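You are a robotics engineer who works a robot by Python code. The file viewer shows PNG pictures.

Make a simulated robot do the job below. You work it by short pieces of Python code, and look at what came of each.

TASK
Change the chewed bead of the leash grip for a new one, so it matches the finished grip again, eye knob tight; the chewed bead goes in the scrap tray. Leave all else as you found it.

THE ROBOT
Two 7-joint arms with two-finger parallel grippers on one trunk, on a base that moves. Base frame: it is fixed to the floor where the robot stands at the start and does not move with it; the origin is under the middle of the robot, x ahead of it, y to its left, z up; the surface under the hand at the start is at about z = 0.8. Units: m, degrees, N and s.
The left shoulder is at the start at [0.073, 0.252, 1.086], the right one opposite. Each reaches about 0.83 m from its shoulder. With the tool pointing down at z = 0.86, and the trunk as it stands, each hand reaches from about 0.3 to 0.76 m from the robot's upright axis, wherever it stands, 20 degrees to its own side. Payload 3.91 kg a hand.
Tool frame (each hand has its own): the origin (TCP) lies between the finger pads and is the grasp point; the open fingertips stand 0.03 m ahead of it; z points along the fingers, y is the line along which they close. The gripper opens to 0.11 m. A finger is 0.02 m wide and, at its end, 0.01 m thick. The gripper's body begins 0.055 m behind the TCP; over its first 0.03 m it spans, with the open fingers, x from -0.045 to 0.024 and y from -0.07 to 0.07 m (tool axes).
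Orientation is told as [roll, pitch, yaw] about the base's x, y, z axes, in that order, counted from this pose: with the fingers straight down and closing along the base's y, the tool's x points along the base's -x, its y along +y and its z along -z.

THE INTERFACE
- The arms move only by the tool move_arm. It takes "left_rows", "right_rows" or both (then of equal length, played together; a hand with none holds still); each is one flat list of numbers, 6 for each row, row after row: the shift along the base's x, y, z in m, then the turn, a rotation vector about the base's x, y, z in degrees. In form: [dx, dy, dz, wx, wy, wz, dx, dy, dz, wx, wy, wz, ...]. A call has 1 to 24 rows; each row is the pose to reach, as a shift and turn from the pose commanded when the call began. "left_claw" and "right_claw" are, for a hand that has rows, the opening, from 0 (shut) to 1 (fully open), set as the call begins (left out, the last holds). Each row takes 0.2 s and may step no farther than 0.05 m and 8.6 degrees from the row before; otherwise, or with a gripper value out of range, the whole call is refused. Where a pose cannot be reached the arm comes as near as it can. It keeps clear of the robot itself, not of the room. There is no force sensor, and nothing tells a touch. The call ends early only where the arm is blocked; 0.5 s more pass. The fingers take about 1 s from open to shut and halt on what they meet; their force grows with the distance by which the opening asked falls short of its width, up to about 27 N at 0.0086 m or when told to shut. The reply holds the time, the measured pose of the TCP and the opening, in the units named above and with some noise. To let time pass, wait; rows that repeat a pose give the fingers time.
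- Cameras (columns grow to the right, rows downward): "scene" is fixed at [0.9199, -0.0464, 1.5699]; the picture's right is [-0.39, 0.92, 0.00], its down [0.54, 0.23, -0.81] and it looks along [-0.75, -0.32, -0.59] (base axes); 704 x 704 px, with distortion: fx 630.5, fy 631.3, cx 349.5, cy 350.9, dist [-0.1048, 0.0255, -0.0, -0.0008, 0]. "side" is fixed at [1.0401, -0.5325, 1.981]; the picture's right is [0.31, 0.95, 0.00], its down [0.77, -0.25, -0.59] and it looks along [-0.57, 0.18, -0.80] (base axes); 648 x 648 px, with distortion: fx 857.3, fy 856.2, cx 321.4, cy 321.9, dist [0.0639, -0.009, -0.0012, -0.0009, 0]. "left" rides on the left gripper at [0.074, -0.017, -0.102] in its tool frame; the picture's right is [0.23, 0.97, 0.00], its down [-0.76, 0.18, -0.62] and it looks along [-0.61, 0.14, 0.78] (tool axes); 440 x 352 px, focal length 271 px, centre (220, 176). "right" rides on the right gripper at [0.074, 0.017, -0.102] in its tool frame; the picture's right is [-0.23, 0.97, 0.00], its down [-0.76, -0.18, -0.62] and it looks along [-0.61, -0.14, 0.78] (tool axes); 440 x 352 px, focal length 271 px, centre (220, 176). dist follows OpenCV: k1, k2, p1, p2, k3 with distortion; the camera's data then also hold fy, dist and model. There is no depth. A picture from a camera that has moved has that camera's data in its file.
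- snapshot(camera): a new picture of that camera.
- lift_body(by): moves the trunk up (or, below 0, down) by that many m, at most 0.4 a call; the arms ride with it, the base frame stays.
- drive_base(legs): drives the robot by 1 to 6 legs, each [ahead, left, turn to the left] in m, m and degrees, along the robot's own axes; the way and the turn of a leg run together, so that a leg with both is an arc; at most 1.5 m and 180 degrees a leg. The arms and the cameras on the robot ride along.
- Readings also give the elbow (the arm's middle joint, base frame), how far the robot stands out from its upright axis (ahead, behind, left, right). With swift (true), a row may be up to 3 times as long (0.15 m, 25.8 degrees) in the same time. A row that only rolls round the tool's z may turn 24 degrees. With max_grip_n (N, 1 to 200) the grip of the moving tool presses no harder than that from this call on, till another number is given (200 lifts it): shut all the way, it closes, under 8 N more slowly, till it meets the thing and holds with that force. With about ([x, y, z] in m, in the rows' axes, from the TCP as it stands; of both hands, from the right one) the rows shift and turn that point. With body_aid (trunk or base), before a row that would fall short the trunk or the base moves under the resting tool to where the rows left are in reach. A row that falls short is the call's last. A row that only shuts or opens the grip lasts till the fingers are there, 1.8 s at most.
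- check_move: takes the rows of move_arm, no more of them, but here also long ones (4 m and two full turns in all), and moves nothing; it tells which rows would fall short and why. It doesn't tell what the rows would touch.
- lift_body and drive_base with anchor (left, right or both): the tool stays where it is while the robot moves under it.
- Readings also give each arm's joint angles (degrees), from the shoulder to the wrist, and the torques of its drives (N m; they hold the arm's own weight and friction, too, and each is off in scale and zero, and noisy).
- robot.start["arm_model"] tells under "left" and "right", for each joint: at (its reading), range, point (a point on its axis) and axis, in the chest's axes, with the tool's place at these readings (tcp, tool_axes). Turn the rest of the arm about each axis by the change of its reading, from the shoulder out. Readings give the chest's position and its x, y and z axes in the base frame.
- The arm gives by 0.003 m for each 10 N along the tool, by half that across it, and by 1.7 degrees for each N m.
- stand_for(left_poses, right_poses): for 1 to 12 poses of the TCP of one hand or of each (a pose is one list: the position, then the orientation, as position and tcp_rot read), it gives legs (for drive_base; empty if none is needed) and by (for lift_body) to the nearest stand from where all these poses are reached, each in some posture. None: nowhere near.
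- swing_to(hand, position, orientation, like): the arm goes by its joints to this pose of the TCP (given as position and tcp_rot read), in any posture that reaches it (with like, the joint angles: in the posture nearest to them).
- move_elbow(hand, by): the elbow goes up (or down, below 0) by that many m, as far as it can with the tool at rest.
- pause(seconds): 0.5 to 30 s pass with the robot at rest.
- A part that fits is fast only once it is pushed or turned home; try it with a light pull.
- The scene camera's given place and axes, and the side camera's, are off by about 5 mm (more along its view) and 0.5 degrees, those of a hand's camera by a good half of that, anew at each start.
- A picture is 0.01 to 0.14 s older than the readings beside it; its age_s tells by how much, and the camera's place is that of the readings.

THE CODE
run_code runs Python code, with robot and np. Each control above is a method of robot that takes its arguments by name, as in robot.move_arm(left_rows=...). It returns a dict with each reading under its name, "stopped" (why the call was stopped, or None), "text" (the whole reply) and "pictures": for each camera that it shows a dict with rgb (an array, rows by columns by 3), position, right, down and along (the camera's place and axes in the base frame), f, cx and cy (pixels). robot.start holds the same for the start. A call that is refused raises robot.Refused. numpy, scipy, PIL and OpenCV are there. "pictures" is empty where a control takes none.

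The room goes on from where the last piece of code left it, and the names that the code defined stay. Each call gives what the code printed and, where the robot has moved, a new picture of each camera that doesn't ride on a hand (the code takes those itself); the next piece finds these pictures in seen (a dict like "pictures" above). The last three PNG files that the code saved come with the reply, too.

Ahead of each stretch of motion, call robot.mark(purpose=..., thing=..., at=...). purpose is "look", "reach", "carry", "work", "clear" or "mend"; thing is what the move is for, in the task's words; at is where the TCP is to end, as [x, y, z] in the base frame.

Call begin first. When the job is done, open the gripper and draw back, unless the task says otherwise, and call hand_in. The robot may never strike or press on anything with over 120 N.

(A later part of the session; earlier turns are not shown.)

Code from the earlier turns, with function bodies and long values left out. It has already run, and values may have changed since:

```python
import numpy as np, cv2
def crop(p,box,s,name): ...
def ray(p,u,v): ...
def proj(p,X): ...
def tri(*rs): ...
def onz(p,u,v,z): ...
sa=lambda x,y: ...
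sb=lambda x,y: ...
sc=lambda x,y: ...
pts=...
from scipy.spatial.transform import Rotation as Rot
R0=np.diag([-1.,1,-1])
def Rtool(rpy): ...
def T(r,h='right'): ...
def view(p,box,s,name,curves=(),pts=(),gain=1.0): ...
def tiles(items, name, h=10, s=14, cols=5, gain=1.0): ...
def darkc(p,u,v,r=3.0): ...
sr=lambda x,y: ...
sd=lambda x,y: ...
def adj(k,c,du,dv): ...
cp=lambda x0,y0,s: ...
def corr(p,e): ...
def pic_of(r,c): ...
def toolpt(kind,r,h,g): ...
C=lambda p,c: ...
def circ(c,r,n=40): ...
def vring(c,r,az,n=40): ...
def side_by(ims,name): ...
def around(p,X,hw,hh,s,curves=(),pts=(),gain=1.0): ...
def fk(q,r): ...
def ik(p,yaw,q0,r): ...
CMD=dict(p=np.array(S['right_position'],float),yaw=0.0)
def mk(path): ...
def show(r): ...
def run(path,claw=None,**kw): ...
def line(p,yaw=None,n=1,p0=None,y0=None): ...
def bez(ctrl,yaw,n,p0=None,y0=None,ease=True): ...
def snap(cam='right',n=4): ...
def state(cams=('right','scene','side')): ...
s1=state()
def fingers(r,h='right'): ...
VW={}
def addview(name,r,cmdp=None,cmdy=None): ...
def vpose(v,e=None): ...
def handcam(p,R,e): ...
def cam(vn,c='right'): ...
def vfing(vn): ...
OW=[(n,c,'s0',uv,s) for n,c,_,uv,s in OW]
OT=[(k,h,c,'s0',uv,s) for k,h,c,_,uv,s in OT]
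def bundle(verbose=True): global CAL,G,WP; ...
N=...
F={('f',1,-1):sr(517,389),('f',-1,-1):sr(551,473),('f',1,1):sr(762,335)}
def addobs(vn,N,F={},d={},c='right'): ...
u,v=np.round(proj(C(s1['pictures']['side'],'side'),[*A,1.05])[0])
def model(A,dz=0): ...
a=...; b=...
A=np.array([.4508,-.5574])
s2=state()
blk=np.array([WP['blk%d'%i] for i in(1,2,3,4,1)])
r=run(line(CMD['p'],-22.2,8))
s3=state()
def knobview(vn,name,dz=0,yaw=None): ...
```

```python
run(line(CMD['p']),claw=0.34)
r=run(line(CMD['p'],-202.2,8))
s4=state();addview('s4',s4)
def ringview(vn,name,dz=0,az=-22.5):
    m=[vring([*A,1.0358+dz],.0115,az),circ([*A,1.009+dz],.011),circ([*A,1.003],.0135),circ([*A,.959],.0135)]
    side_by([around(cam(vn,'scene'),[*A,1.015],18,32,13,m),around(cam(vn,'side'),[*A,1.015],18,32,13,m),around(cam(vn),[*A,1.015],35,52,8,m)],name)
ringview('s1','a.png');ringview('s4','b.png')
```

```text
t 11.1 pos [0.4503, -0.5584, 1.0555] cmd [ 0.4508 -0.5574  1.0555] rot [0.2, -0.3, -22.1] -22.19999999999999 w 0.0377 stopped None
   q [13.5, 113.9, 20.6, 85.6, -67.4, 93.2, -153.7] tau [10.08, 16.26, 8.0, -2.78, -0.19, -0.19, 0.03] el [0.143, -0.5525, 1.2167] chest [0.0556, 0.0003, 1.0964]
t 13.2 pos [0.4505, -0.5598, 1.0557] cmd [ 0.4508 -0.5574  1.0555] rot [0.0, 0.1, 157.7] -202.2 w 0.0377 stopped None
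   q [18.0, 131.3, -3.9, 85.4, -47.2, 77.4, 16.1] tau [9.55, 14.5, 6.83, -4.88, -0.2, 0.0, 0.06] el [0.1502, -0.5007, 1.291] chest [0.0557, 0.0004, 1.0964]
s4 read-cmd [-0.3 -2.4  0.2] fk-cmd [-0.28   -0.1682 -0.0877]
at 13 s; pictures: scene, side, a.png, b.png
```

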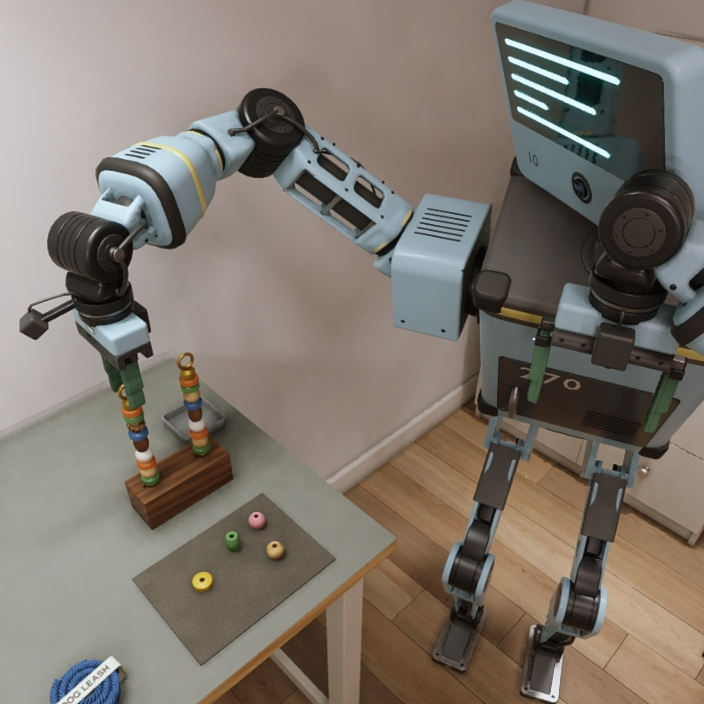

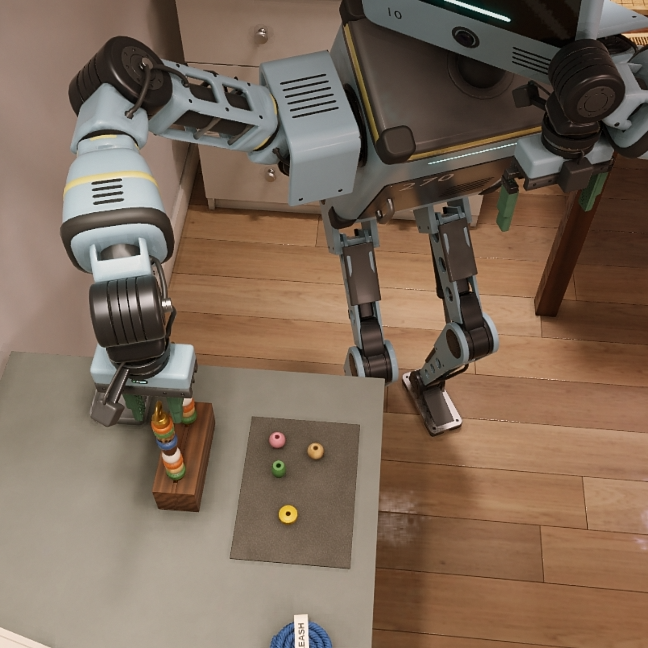

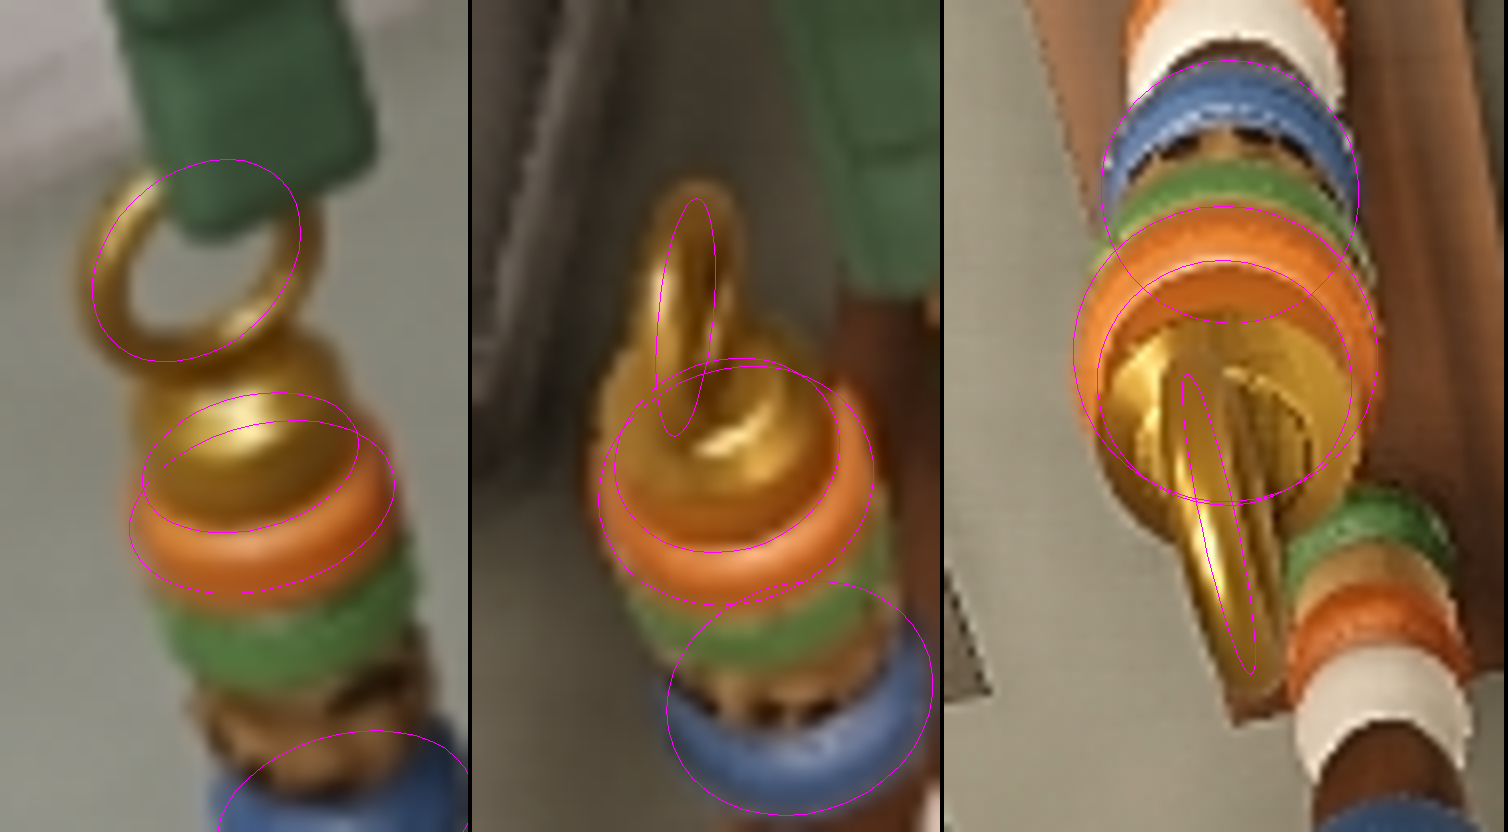

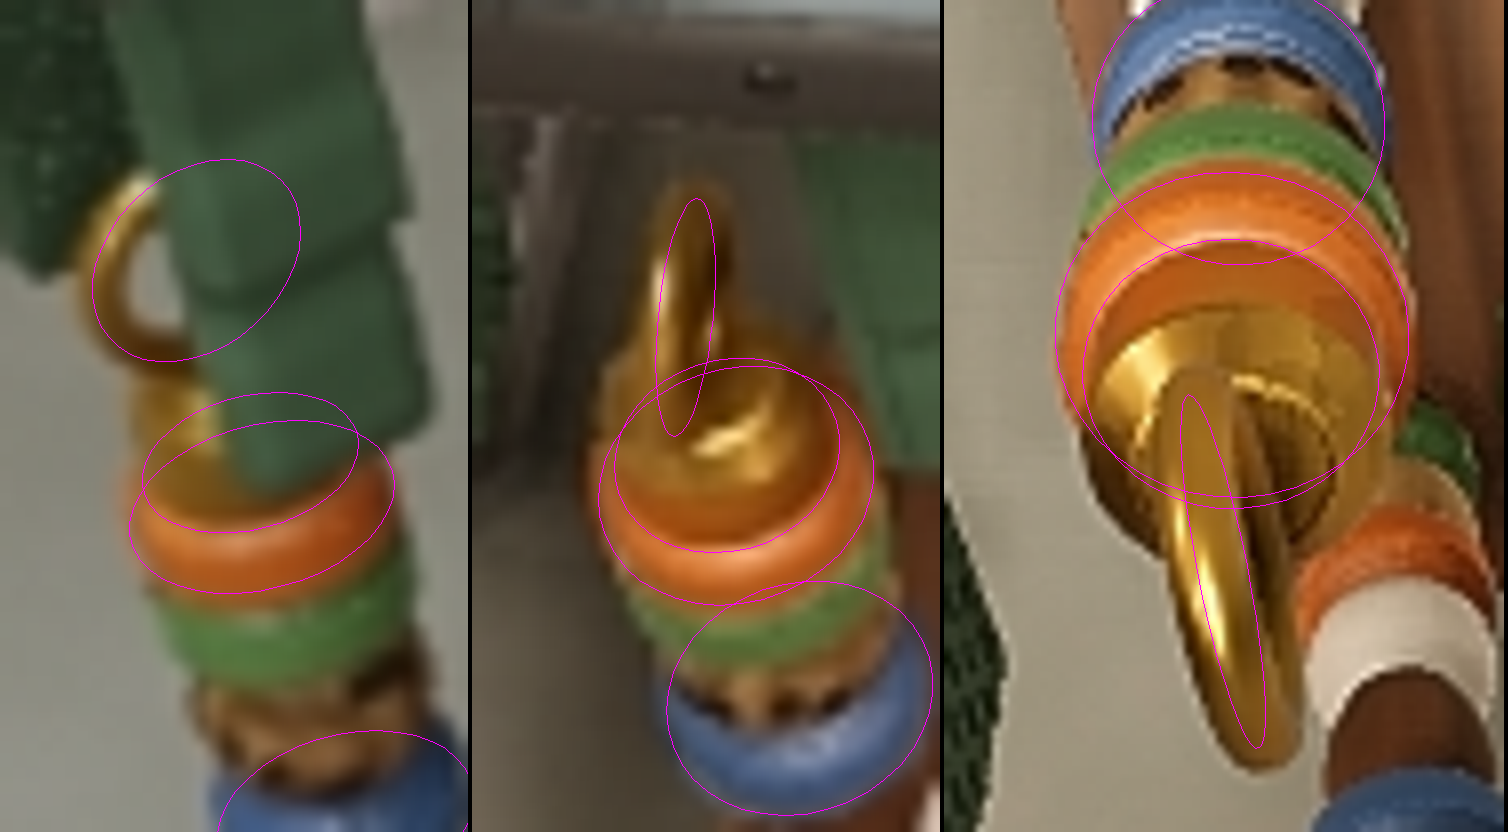

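```python
def addview(name,r,cmdp=None,cmdy=None):
    cmdp=CMD['p'].copy() if cmdp is None else cmdp;cmdy=CMD['yaw'] if cmdy is None else cmdy
    p,R=T(r);a,b,_=fk(r['right_joint angles'],r)
    U,_,V=np.linalg.svd(b);b=U@V
    VW[name]=dict(r=r,p=.65*a+.35*(cmdp+[-.0003,0,0]),R=b,e=np.zeros(6),cmd=cmdp,cy=cmdy,w=r['right_gripper_width'],pics=r['pictures'])
    print(name,'read-cmd',(p-cmdp)*1000,'fk-cmd',(a-cmdp)*1000,'fkrot',Rot.from_matrix(b@R0.T).as_euler('xyz',degrees=True))
for n in('s2','s3','s4'): addview(n,VW[n]['r'],VW[n]['cmd'],VW[n]['cy'])
run(line(CMD['p']),claw=0)
r=run(line(CMD['p'],-27.2,8)+[(CMD['p']+[0,0,.003],-22.2)])
s5=state();addview('s5',s5)
knobview('s5','b.png')
def shift(pa,pb,X,h=(7,5)):
    # sub-pixel image shift of the patch round X between two pictures of a fixed camera
    u,v=np.round(proj(pa,X)[0]).astype(int);a=np.asarray(pa['rgb'],np.float32);b=np.asarray(pb['rgb'],np.float32)
    t=a[v-h[1]:v+h[1]+1,u-h[0]:u+h[0]+1];t=(t-t.mean((0,1)))/t.std()
    def f(d):
        w=cv2.getRectSubPix(b,(2*h[0]+1,2*h[1]+1),(float(u+d[0]),float(v+d[1])));w=(w-w.mean((0,1)))/w.std();return ((w-t)**2).mean()
    g=[(f((x,y)),x,y) for x in np.arange(-3,3.01,.5) for y in np.arange(-4,4.01,.5)];_,x0,y0=min(g)
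    g=[(f((x,y)),x,y) for x in x0+np.arange(-.5,.51,.05) for y in y0+np.arange(-.5,.51,.05)];return np.array(min(g)[1:])
def moved(va,vb,X,h=(7,5)):
    rs=[];ds=[]
    for c in('scene','side'):
        pa,pb=cam(va,c),cam(vb,c);d=shift(pa,pb,X,h);ds.append(d);rs.append(ray(pa,*(proj(pa,X)[0]+d)))
    return ((tri(*rs)[0]-X)*1000).round(2),np.round(ds,2).tolist()
for z in(.87,.918,.955):print(z,moved('s3','s5',np.array([*A,z]),(10,7)))
```

```text
s2 read-cmd [-0.5 -0.9 -0.3] fk-cmd [-0.2149  0.2628 -0.1295] fkrot [ -0.0228  -0.0537 177.6784]
s3 read-cmd [-0.5 -1.   0.1] fk-cmd [-0.5211  0.2668  0.0236] fkrot [  0.0899  -0.1599 -22.1627]
s4 read-cmd [-0.3 -2.4  0.2] fk-cmd [-0.28   -0.1682 -0.0877] fkrot [  0.0037   0.0275 157.7297]
t 13.9 pos [0.4506, -0.5597, 1.0558] cmd [ 0.4508 -0.5574  1.0555] rot [0.0, 0.1, 157.7] -202.2 w 0.0047 stopped None
   q [18.0, 131.3, -3.8, 85.4, -47.2, 77.4, 16.2] tau [9.92, 14.05, 6.21, -4.51, -0.25, -0.13, 0.03] el [0.1502, -0.5007, 1.291] chest [0.0557, 0.0003, 1.0964]
t 16.2 pos [0.4516, -0.559, 1.0572] cmd [ 0.4508 -0.5574  1.0585] rot [0.1, 0.1, -22.4] -22.2 w 0.0046 stopped None
   q [13.0, 114.2, 21.2, 84.9, -67.1, 93.8, -153.8] tau [10.17, 16.12, 8.8, -3.23, -0.13, 0.02, 0.01] el [0.1432, -0.5515, 1.2196] chest [0.0557, 0.0002, 1.0964]
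s5 read-cmd [ 0.8 -1.6 -1.3] fk-cmd [-0.0346 -0.2676 -0.195 ] fkrot [  0.0728   0.1678 -22.366 ]
0.87 (array([ 0.21, -0.14,  1.94]), [[-0.4, -0.85], [-0.25, -0.45]])
0.918 (array([ 0.49, -0.21,  2.19]), [[-0.6, -0.95], [-0.3, -0.35]])
0.955 (array([ 0.44, -0.3 ,  2.29]), [[-0.7, -1.05], [-0.4, -0.5]])
at 16 s; pictures: scene, side, b.png
```

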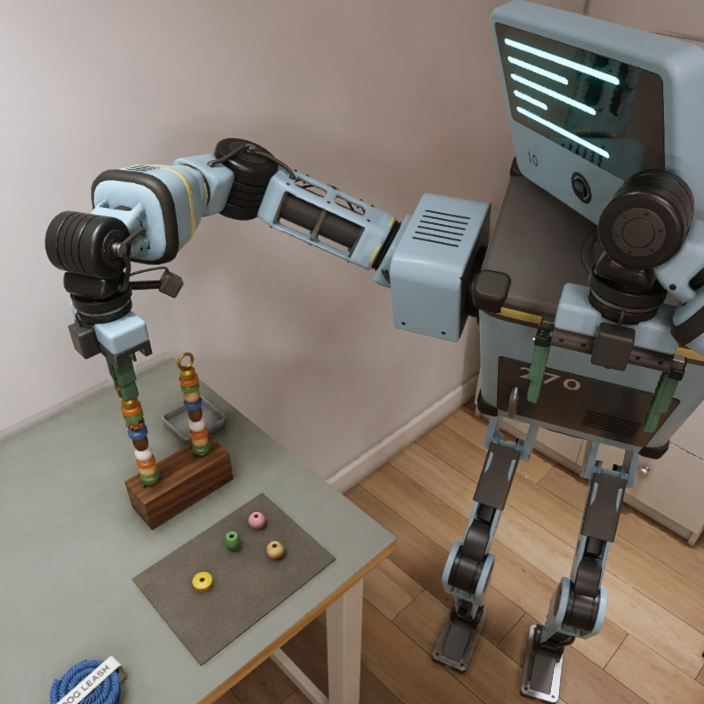

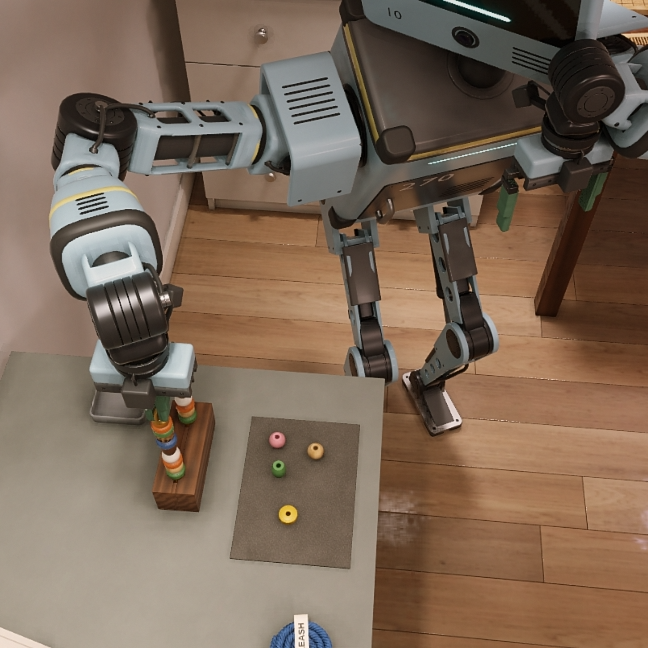

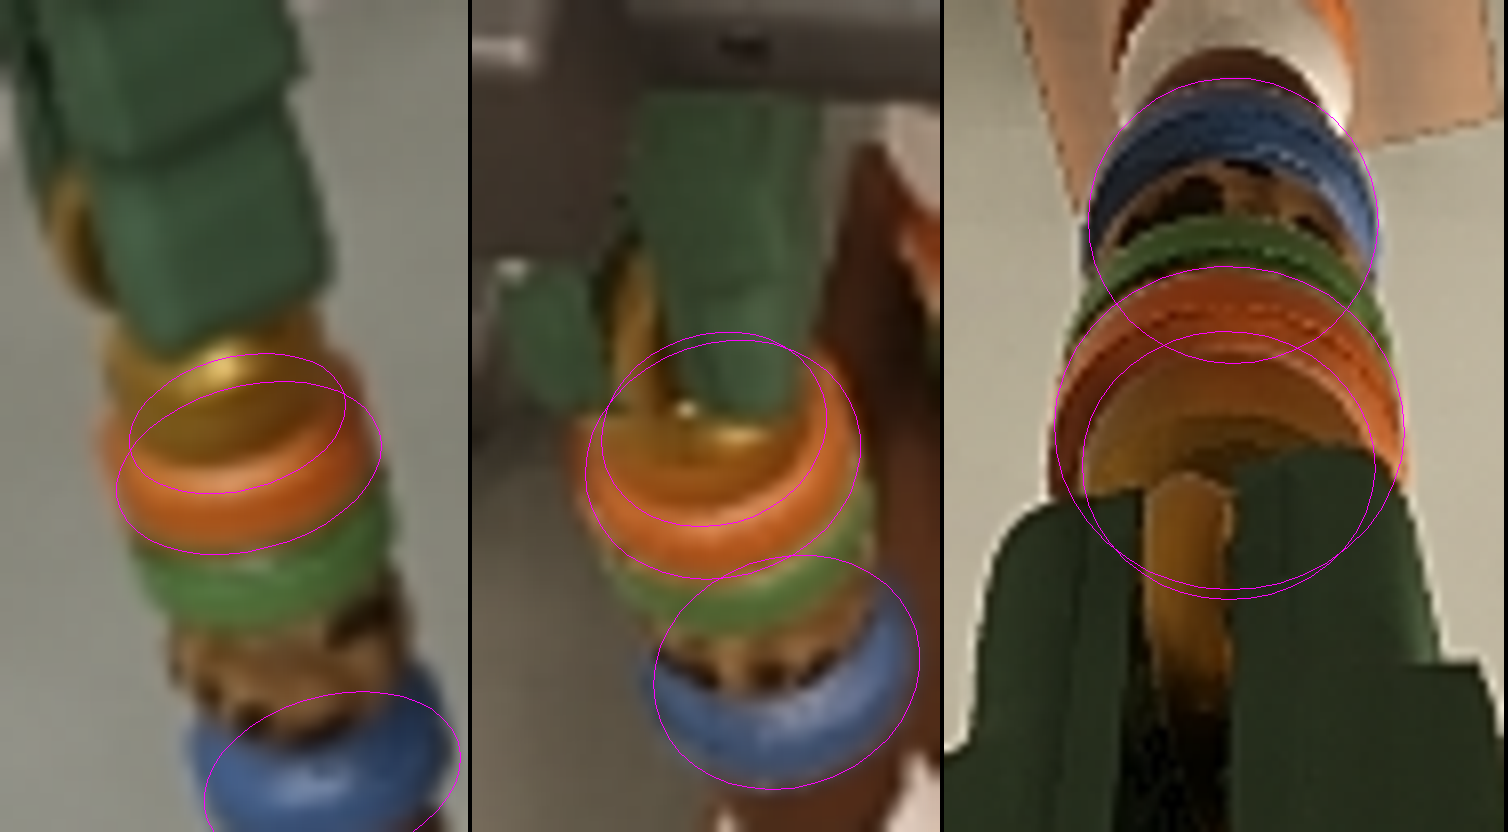

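```python
run(line([*A,1.0563]))
def stroke(k,ref='s4'):
    z=CMD['p'][2]
    run(line(CMD['p']),claw=0.34)
    run(line(CMD['p'],-202.2,8))
    addview(f'o{k}',state())
    run(line(CMD['p']),claw=0)
    run(line(CMD['p'],-28.2,8)+[(CMD['p']+[0,0,.0015],-22.2)])
    addview(f'c{k}',state())
    print('ring vs start',moved('s4',f'o{k}',np.array([A[0]+.0106,A[1]-.0044,1.036]),(3,6)))
    for z in(.87,.918,.955):print(z,'rest',moved('s4',f'o{k}',np.array([*A,z]),(10,7))[0],'pull',moved(f'o{k}',f'c{k}',np.array([*A,z]),(10,7))[0])
stroke(3)
ringview('o3','a.png');knobview('c3','b.png')
```

```text
t 16.7 pos [0.451, -0.5588, 1.0564] cmd [ 0.4508 -0.5574  1.0563] rot [0.1, 0.2, -22.5] -22.2 w 0.0046 stopped None
   q [12.9, 114.1, 21.1, 85.0, -67.2, 93.5, -153.6] tau [9.62, 16.19, 8.13, -3.1, -0.11, -0.06, 0.07] el [0.146, -0.551, 1.216] chest [0.0557, 0.0002, 1.0964]
t 17.2 pos [0.4511, -0.5588, 1.0565] cmd [ 0.4508 -0.5574  1.0563] rot [0.1, 0.1, -22.0] -22.2 w 0.0375 stopped None
   q [12.9, 114.1, 21.2, 85.0, -67.2, 93.6, -154.1] tau [9.53, 15.04, 8.18, -2.37, -0.15, -0.1, 0.1] el [0.146, -0.551, 1.216] chest [0.0556, 0.0003, 1.0964]
t 19.2 pos [0.4506, -0.5587, 1.0568] cmd [ 0.4508 -0.5574  1.0563] rot [-0.4, 0.1, 157.7] -202.2 w 0.0375 stopped None
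   q [18.2, 131.0, -3.6, 85.2, -47.3, 77.7, 16.1] tau [9.88, 14.26, 6.25, -4.64, -0.25, -0.17, 0.01] el [0.1516, -0.5057, 1.2901] chest [0.0556, 0.0005, 1.0964]
o3 read-cmd [-0.2 -1.3  0.5] fk-cmd [-0.0995 -0.233   0.9117] fkrot [ -0.2928   0.1746 157.7332]
t 20.0 pos [0.4506, -0.559, 1.0566] cmd [ 0.4508 -0.5574  1.0563] rot [-0.3, 0.1, 157.8] -202.2 w 0.0045 stopped None
   q [18.1, 131.0, -3.6, 85.2, -47.3, 77.7, 16.1] tau [10.17, 14.64, 6.49, -4.71, -0.18, -0.17, 0.05] el [0.1516, -0.5057, 1.2901] chest [0.0556, 0.0003, 1.0964]
t 22.2 pos [0.4508, -0.5576, 1.0567] cmd [ 0.4508 -0.5574  1.0578] rot [0.1, 0.0, -22.1] -22.2 w 0.0044 stopped None
   q [13.2, 113.9, 21.2, 85.3, -67.4, 93.7, -153.8] tau [10.12, 15.72, 8.83, -3.57, -0.21, 0.04, 0.04] el [0.1434, -0.553, 1.2147] chest [0.0558, 0.0001, 1.0963]
c3 read-cmd [ 0.  -0.2 -1.1] fk-cmd [-0.2864  0.12   -0.7058] fkrot [  0.1013   0.0027 -22.1059]
ring vs start (array([ 0.27, -0.15,  0.62]), [[-0.3, -0.3], [-0.15, -0.0]])
0.87 rest [ 0.21 -0.19 -0.05] pull [-0.13  0.09 -0.05]
0.918 rest [ 0.29 -0.13  0.02] pull [-0.19  0.05  0.05]
0.955 rest [ 0.24 -0.03  0.12] pull [-0.16  0.14  0.24]
at 22 s; pictures: scene, side, a.png, b.png
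```

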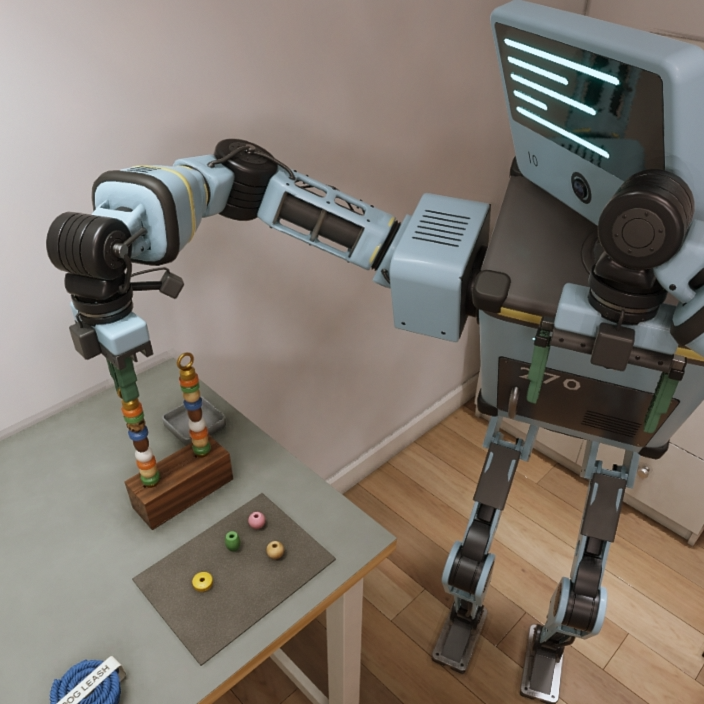

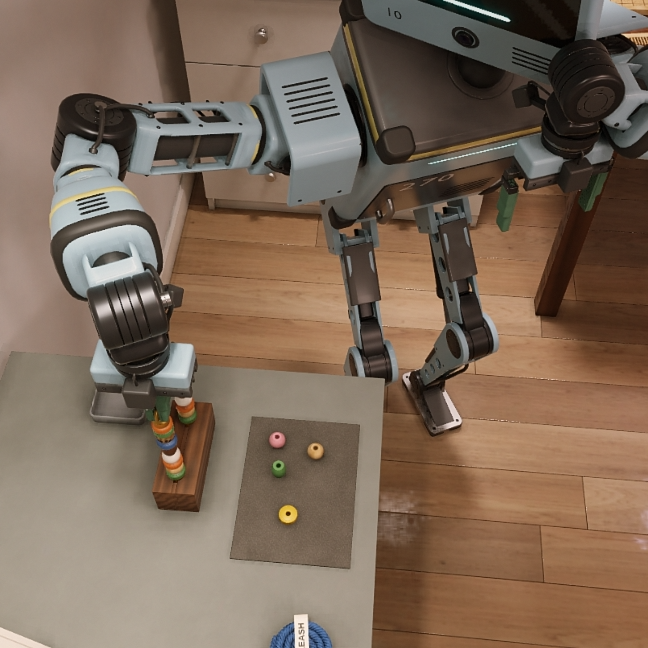

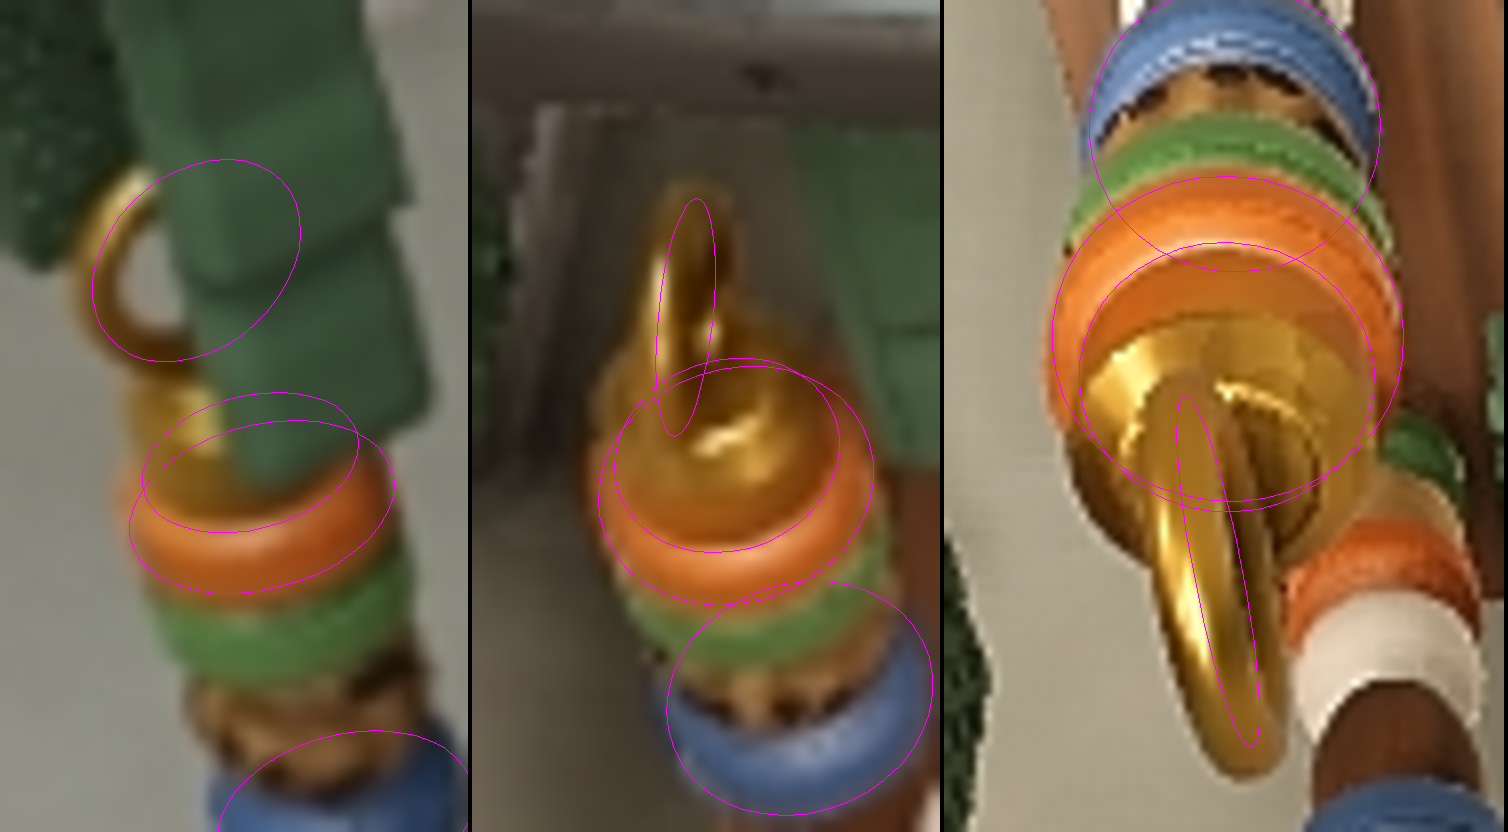

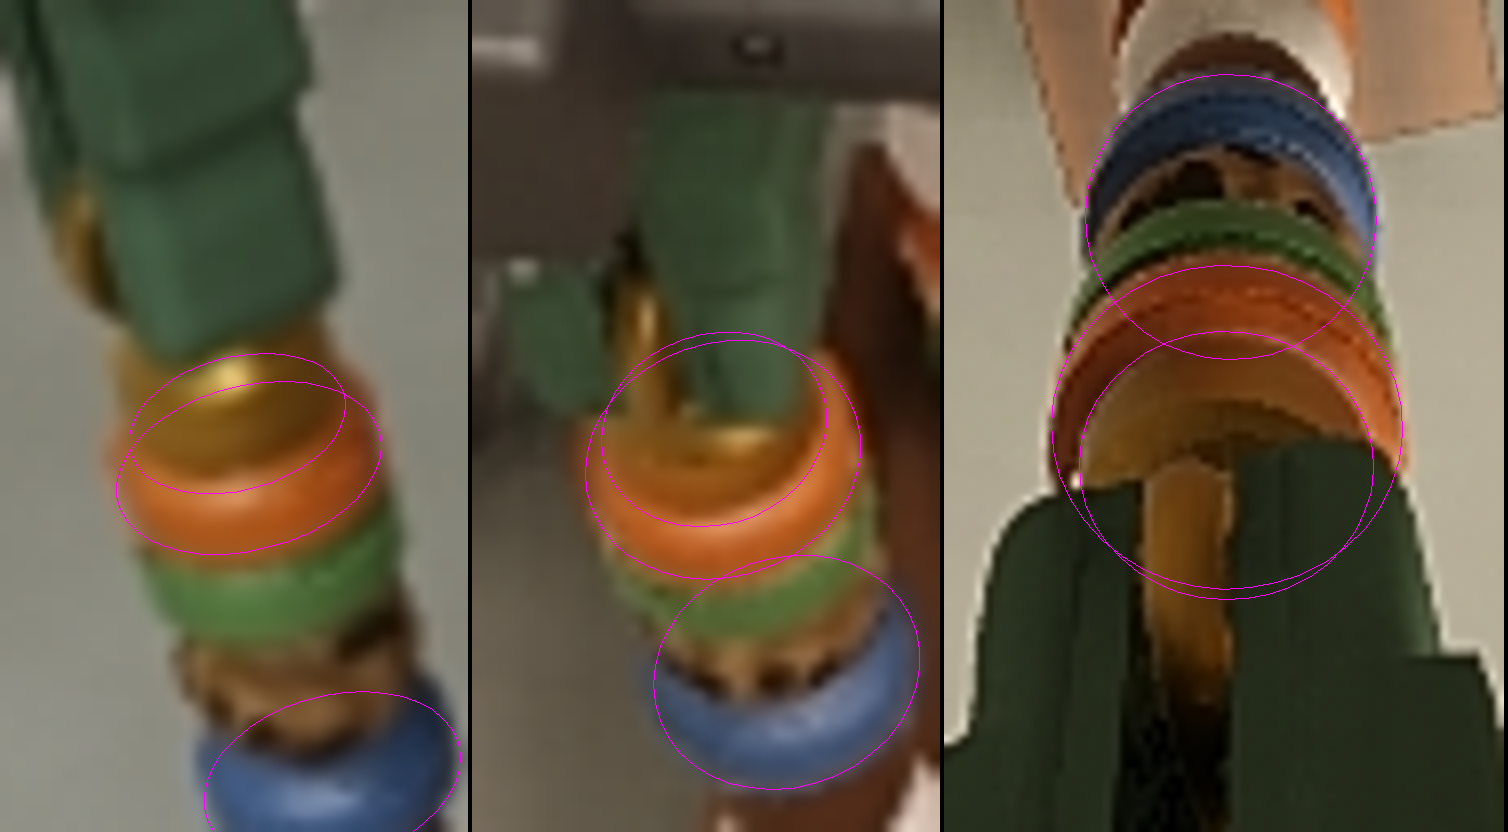

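```python
run(line(CMD['p']+[0,0,.003]))
addview('c3b',state())
for z in(.87,.918,.955):print(z,'pull',moved('c3','c3b',np.array([*A,z]),(10,7))[0])
knobview('c3b','b.png')
```

```text
t 22.6 pos [0.4501, -0.5567, 1.0593] cmd [ 0.4508 -0.5574  1.0608] rot [0.1, 0.0, -22.2] -22.2 w 0.0044 stopped None
   q [13.2, 114.2, 21.3, 84.9, -67.2, 94.0, -153.9] tau [10.82, 16.51, 8.54, -3.12, -0.16, -0.13, 0.1] el [0.1427, -0.5516, 1.215] chest [0.0557, 0.0003, 1.0964]
c3b read-cmd [-0.7  0.7 -1.5] fk-cmd [-0.346  -0.2618 -0.5495] fkrot [  0.0142   0.032  -22.232 ]
0.87 pull [0.07 0.06 3.63]
0.918 pull [0.14 0.02 3.81]
0.955 pull [ 0.07 -0.13  3.82]
at 23 s; pictures: scene, side, b.png
```

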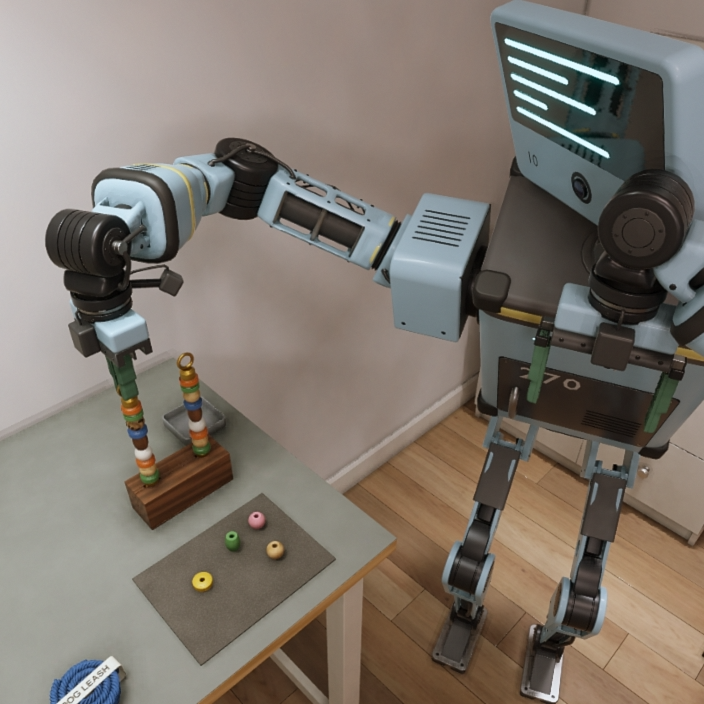

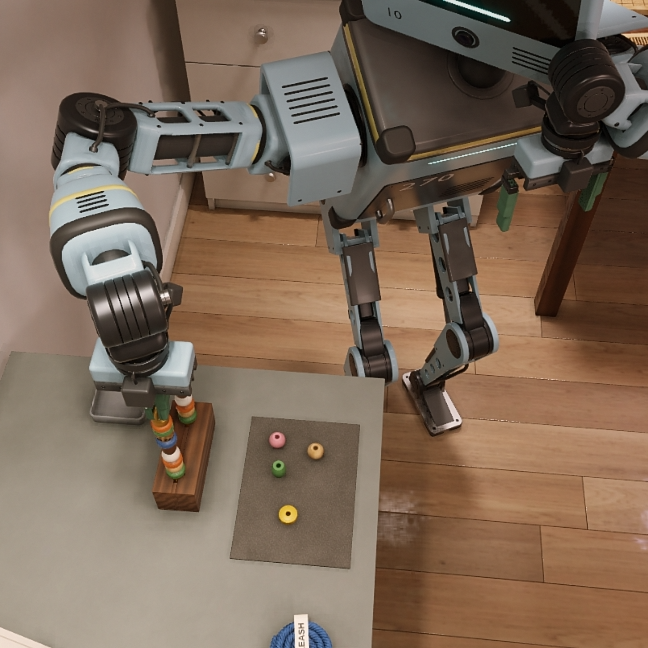

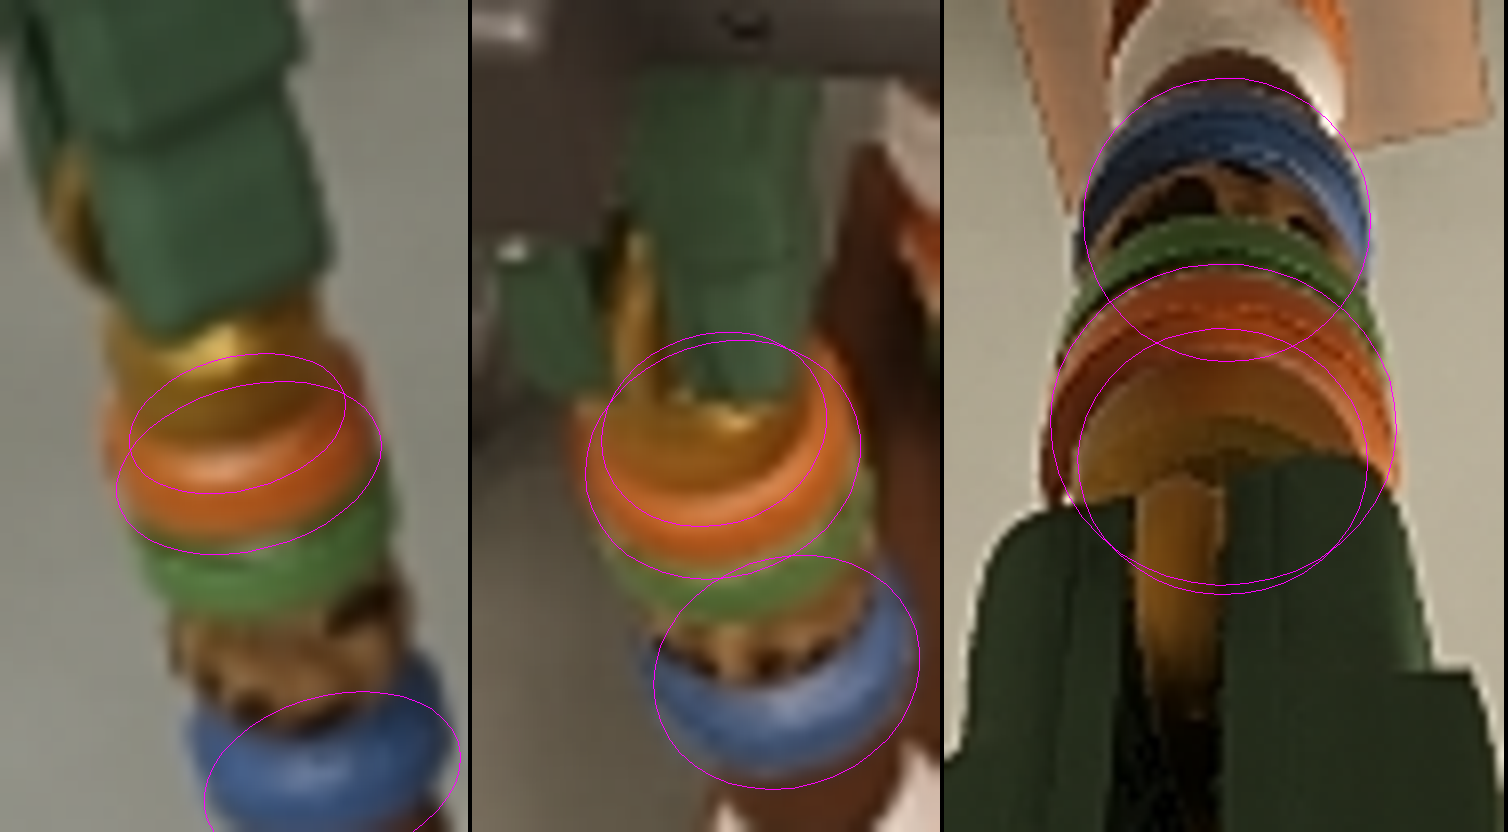

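```python
def stroke(k):
    z=1.0555+.0005*(k-1)
    run(line([*A,z+.0003]))
    run(line(CMD['p']),claw=0.34)
    run(line(CMD['p'],-202.2,8))
    addview(f'o{k}',state())
    run(line(CMD['p']),claw=0)
    run(line(CMD['p'],-28.2,8)+[(CMD['p']+[0,0,.0032],-22.2)])
    addview(f'c{k}',state())
    print('ring vs start',moved('s4',f'o{k}',np.array([A[0]+.0106,A[1]-.0044,1.036]),(3,6)))
    for z in(.87,.918,.955):print(z,'rest',moved('s4',f'o{k}',np.array([*A,z]),(10,7))[0],'pull',moved(f'o{k}',f'c{k}',np.array([*A,z]),(10,7))[0])
stroke(4)
knobview('c4','b.png')
```

```text
t 23.1 pos [0.4512, -0.5582, 1.0557] cmd [ 0.4508 -0.5574  1.0573] rot [0.1, 0.0, -22.2] -22.2 w 0.0044 stopped None
   q [13.1, 114.0, 21.2, 85.2, -67.4, 93.6, -153.8] tau [9.99, 16.29, 8.41, -3.06, -0.02, 0.03, 0.05] el [0.1431, -0.5519, 1.2154] chest [0.0557, 0.0002, 1.0964]
t 23.9 pos [0.4513, -0.5583, 1.0558] cmd [ 0.4508 -0.5574  1.0573] rot [0.1, 0.0, -22.2] -22.2 w 0.0372 stopped None
   q [13.1, 114.0, 21.2, 85.2, -67.3, 93.6, -153.8] tau [10.46, 15.08, 7.85, -2.5, -0.14, -0.07, 0.06] el [0.1431, -0.5519, 1.2154] chest [0.0556, 0.0003, 1.0964]
t 26.0 pos [0.4499, -0.5563, 1.0562] cmd [ 0.4508 -0.5574  1.0573] rot [-0.1, 0.0, 157.7] -202.2 w 0.0372 stopped None
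   q [18.1, 130.3, -2.5, 85.1, -48.3, 78.7, 16.9] tau [9.71, 13.69, 6.36, -4.49, -0.21, -0.14, 0.07] el [0.1501, -0.5063, 1.2898] chest [0.0556, 0.0005, 1.0966]
o4 read-cmd [-0.9  1.1 -1.1] fk-cmd [-0.2243  0.429   0.9054] fkrot [ -0.1414  -0.0615 157.6131]
t 26.7 pos [0.4499, -0.5565, 1.0559] cmd [ 0.4508 -0.5574  1.0573] rot [-0.1, 0.0, 157.6] -202.2 w 0.0044 stopped None
   q [18.1, 130.3, -2.5, 85.1, -48.4, 78.7, 16.9] tau [9.95, 14.45, 6.11, -4.8, -0.17, -0.09, 0.03] el [0.1501, -0.5063, 1.2898] chest [0.0556, 0.0003, 1.0966]
t 29.0 pos [0.4503, -0.5583, 1.0612] cmd [ 0.4508 -0.5574  1.0605] rot [0.1, -0.3, -22.3] -22.2 w 0.0044 stopped None
   q [13.1, 113.9, 21.8, 85.0, -67.5, 94.1, -153.7] tau [10.5, 16.44, 8.27, -3.07, -0.12, -0.15, 0.1] el [0.1456, -0.5502, 1.2181] chest [0.0556, 0.0003, 1.0966]
c4 read-cmd [-0.5 -0.9  0.7] fk-cmd [-0.0516  0.0323  0.3488] fkrot [  0.1415  -0.1916 -22.2583]
ring vs start (array([ 0.25, -0.18,  1.22]), [[-0.35, -0.75], [-0.25, -0.15]])
0.87 rest [ 0.14 -0.26 -0.14] pull [-0.2   0.26  2.66]
0.918 rest [ 0.26 -0.12  0.04] pull [-0.18  0.07  2.68]
0.955 rest [ 0.28 -0.02  0.22] pull [-0.38 -0.07  2.69]
at 29 s; pictures: scene, side, b.png
```

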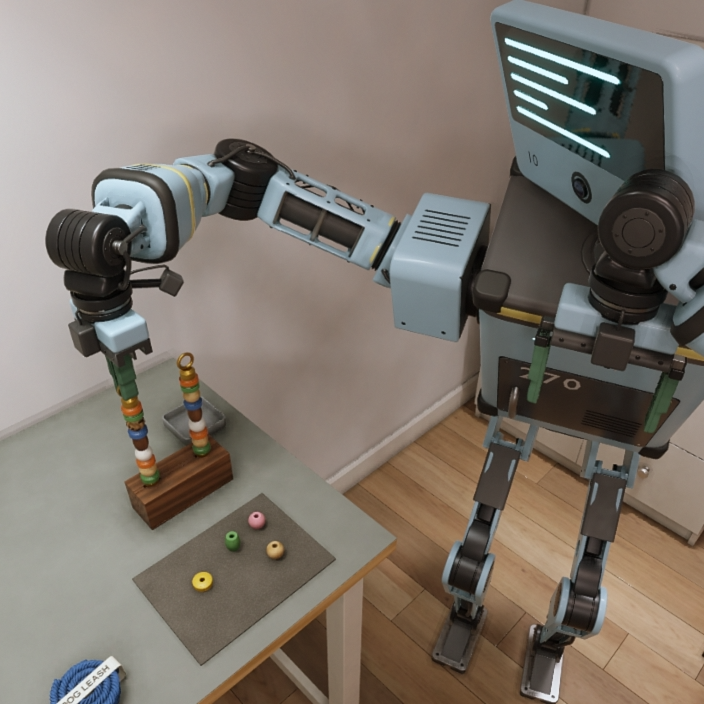

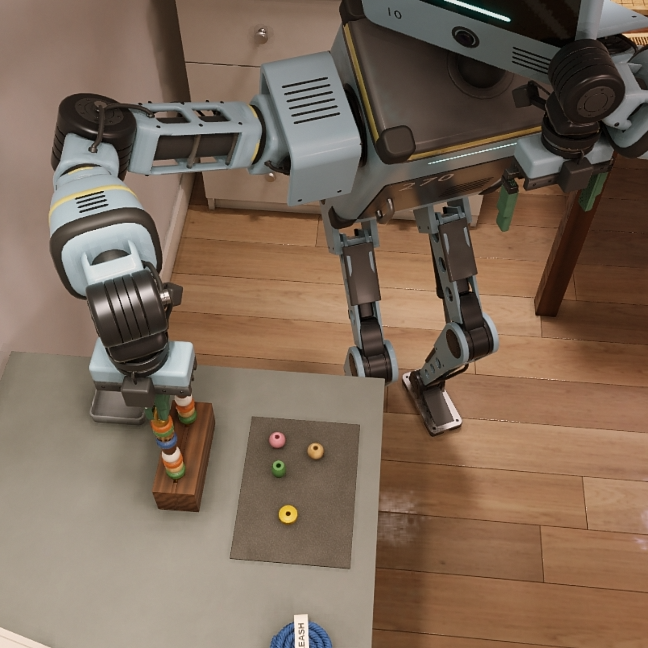

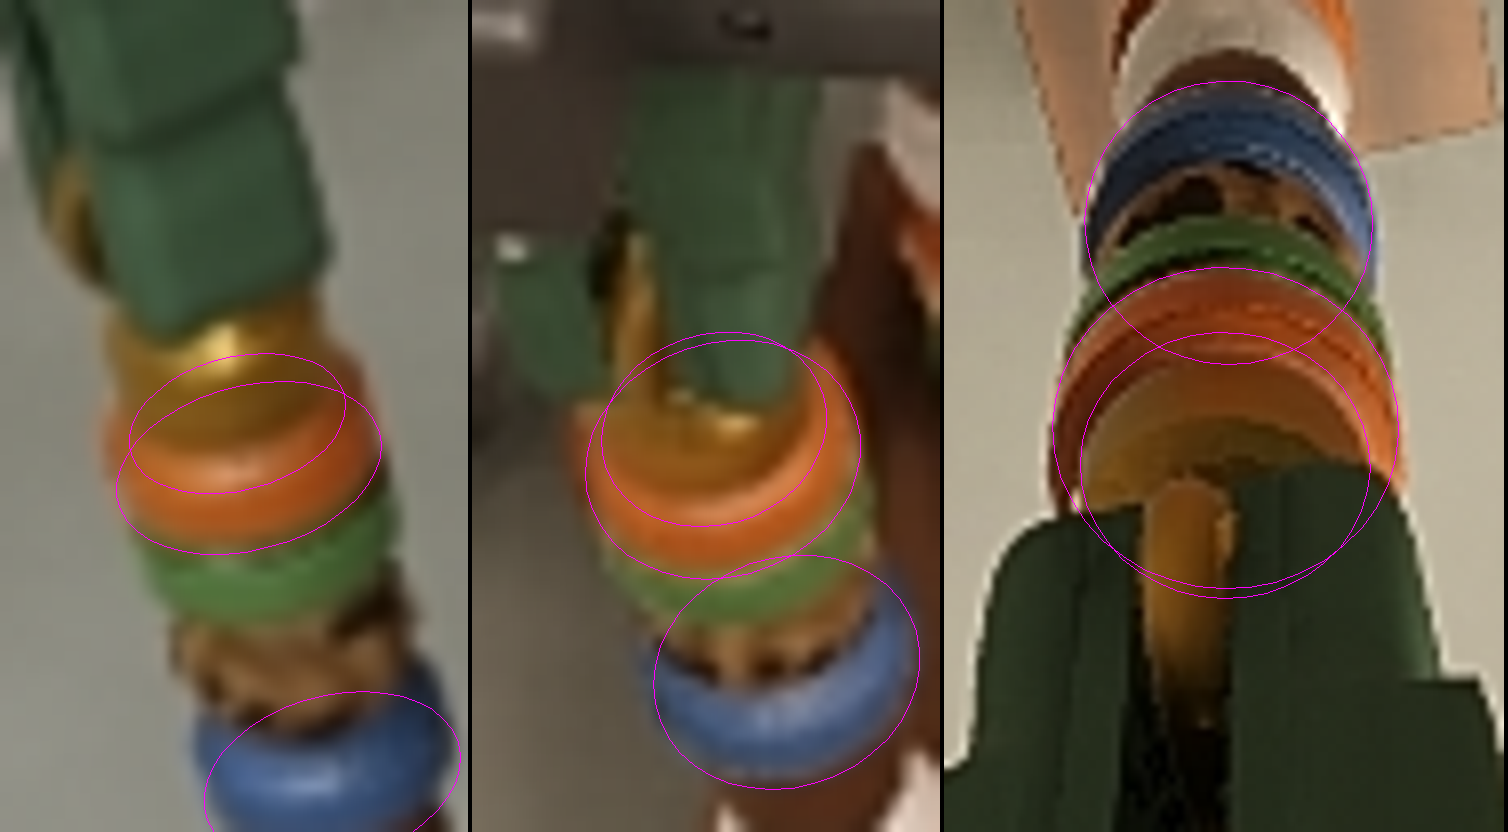

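```python
stroke(5)
knobview('c5','b.png')
```

```text
t 29.6 pos [0.4507, -0.5584, 1.0579] cmd [ 0.4508 -0.5574  1.0578] rot [0.1, -0.3, -22.4] -22.2 w 0.0044 stopped None
   q [13.1, 113.7, 21.6, 85.4, -67.7, 93.9, -153.4] tau [9.99, 16.2, 8.45, -2.93, 0.03, -0.11, 0.03] el [0.1428, -0.5509, 1.2139] chest [0.0556, 0.0003, 1.0966]
t 30.3 pos [0.4508, -0.5584, 1.058] cmd [ 0.4508 -0.5574  1.0578] rot [0.1, -0.3, -22.4] -22.2 w 0.0374 stopped None
   q [13.1, 113.7, 21.6, 85.3, -67.7, 93.9, -153.4] tau [10.12, 14.77, 7.5, -2.89, -0.14, -0.07, 0.11] el [0.1428, -0.5509, 1.2139] chest [0.0556, 0.0003, 1.0966]
t 32.4 pos [0.4509, -0.5586, 1.0575] cmd [ 0.4508 -0.5574  1.0578] rot [0.3, -0.1, 157.4] -202.2 w 0.0374 stopped None
   q [18.0, 130.7, -2.8, 85.2, -48.2, 78.4, 17.0] tau [10.58, 14.98, 6.53, -4.61, -0.27, -0.17, 0.18] el [0.15, -0.506, 1.2893] chest [0.0556, 0.0003, 1.0966]
o5 read-cmd [ 0.1 -1.2 -0.3] fk-cmd [-0.0897  0.0577  0.0978] fkrot [  0.2038  -0.016  157.465 ]
t 33.1 pos [0.4513, -0.5583, 1.0583] cmd [ 0.4508 -0.5574  1.0578] rot [0.2, 0.0, 157.9] -202.2 w 0.0047 stopped None
   q [18.0, 130.6, -2.7, 85.1, -48.2, 78.6, 16.5] tau [9.97, 13.7, 6.27, -4.69, -0.21, -0.1, 0.02] el [0.1498, -0.5045, 1.2891] chest [0.0556, 0.0003, 1.0966]
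t 35.4 pos [0.4506, -0.5591, 1.0598] cmd [ 0.4508 -0.5574  1.061 ] rot [0.2, 0.1, -22.2] -22.2 w 0.0046 stopped None
   q [13.1, 113.9, 21.7, 84.8, -67.3, 94.2, -153.9] tau [10.05, 15.93, 8.95, -3.1, -0.11, 0.0, 0.05] el [0.1454, -0.5514, 1.217] chest [0.0556, 0.0003, 1.0966]
c5 read-cmd [-0.2 -1.7 -1.2] fk-cmd [-0.4906 -0.5271 -0.286 ] fkrot [  0.2762   0.003  -22.2661]
ring vs start (array([-0.27,  0.12,  1.67]), [[-0.05, -1.1], [-0.15, -0.85]])
0.87 rest [-0.16  0.13  0.16] pull [-0.13 -0.27  0.97]
0.918 rest [-0.21  0.18 -0.03] pull [ 0.27 -0.38  1.6 ]
0.955 rest [-0.2   0.28  0.26] pull [ 0.17 -0.56  1.52]
at 35 s; pictures: scene, side, b.png
```

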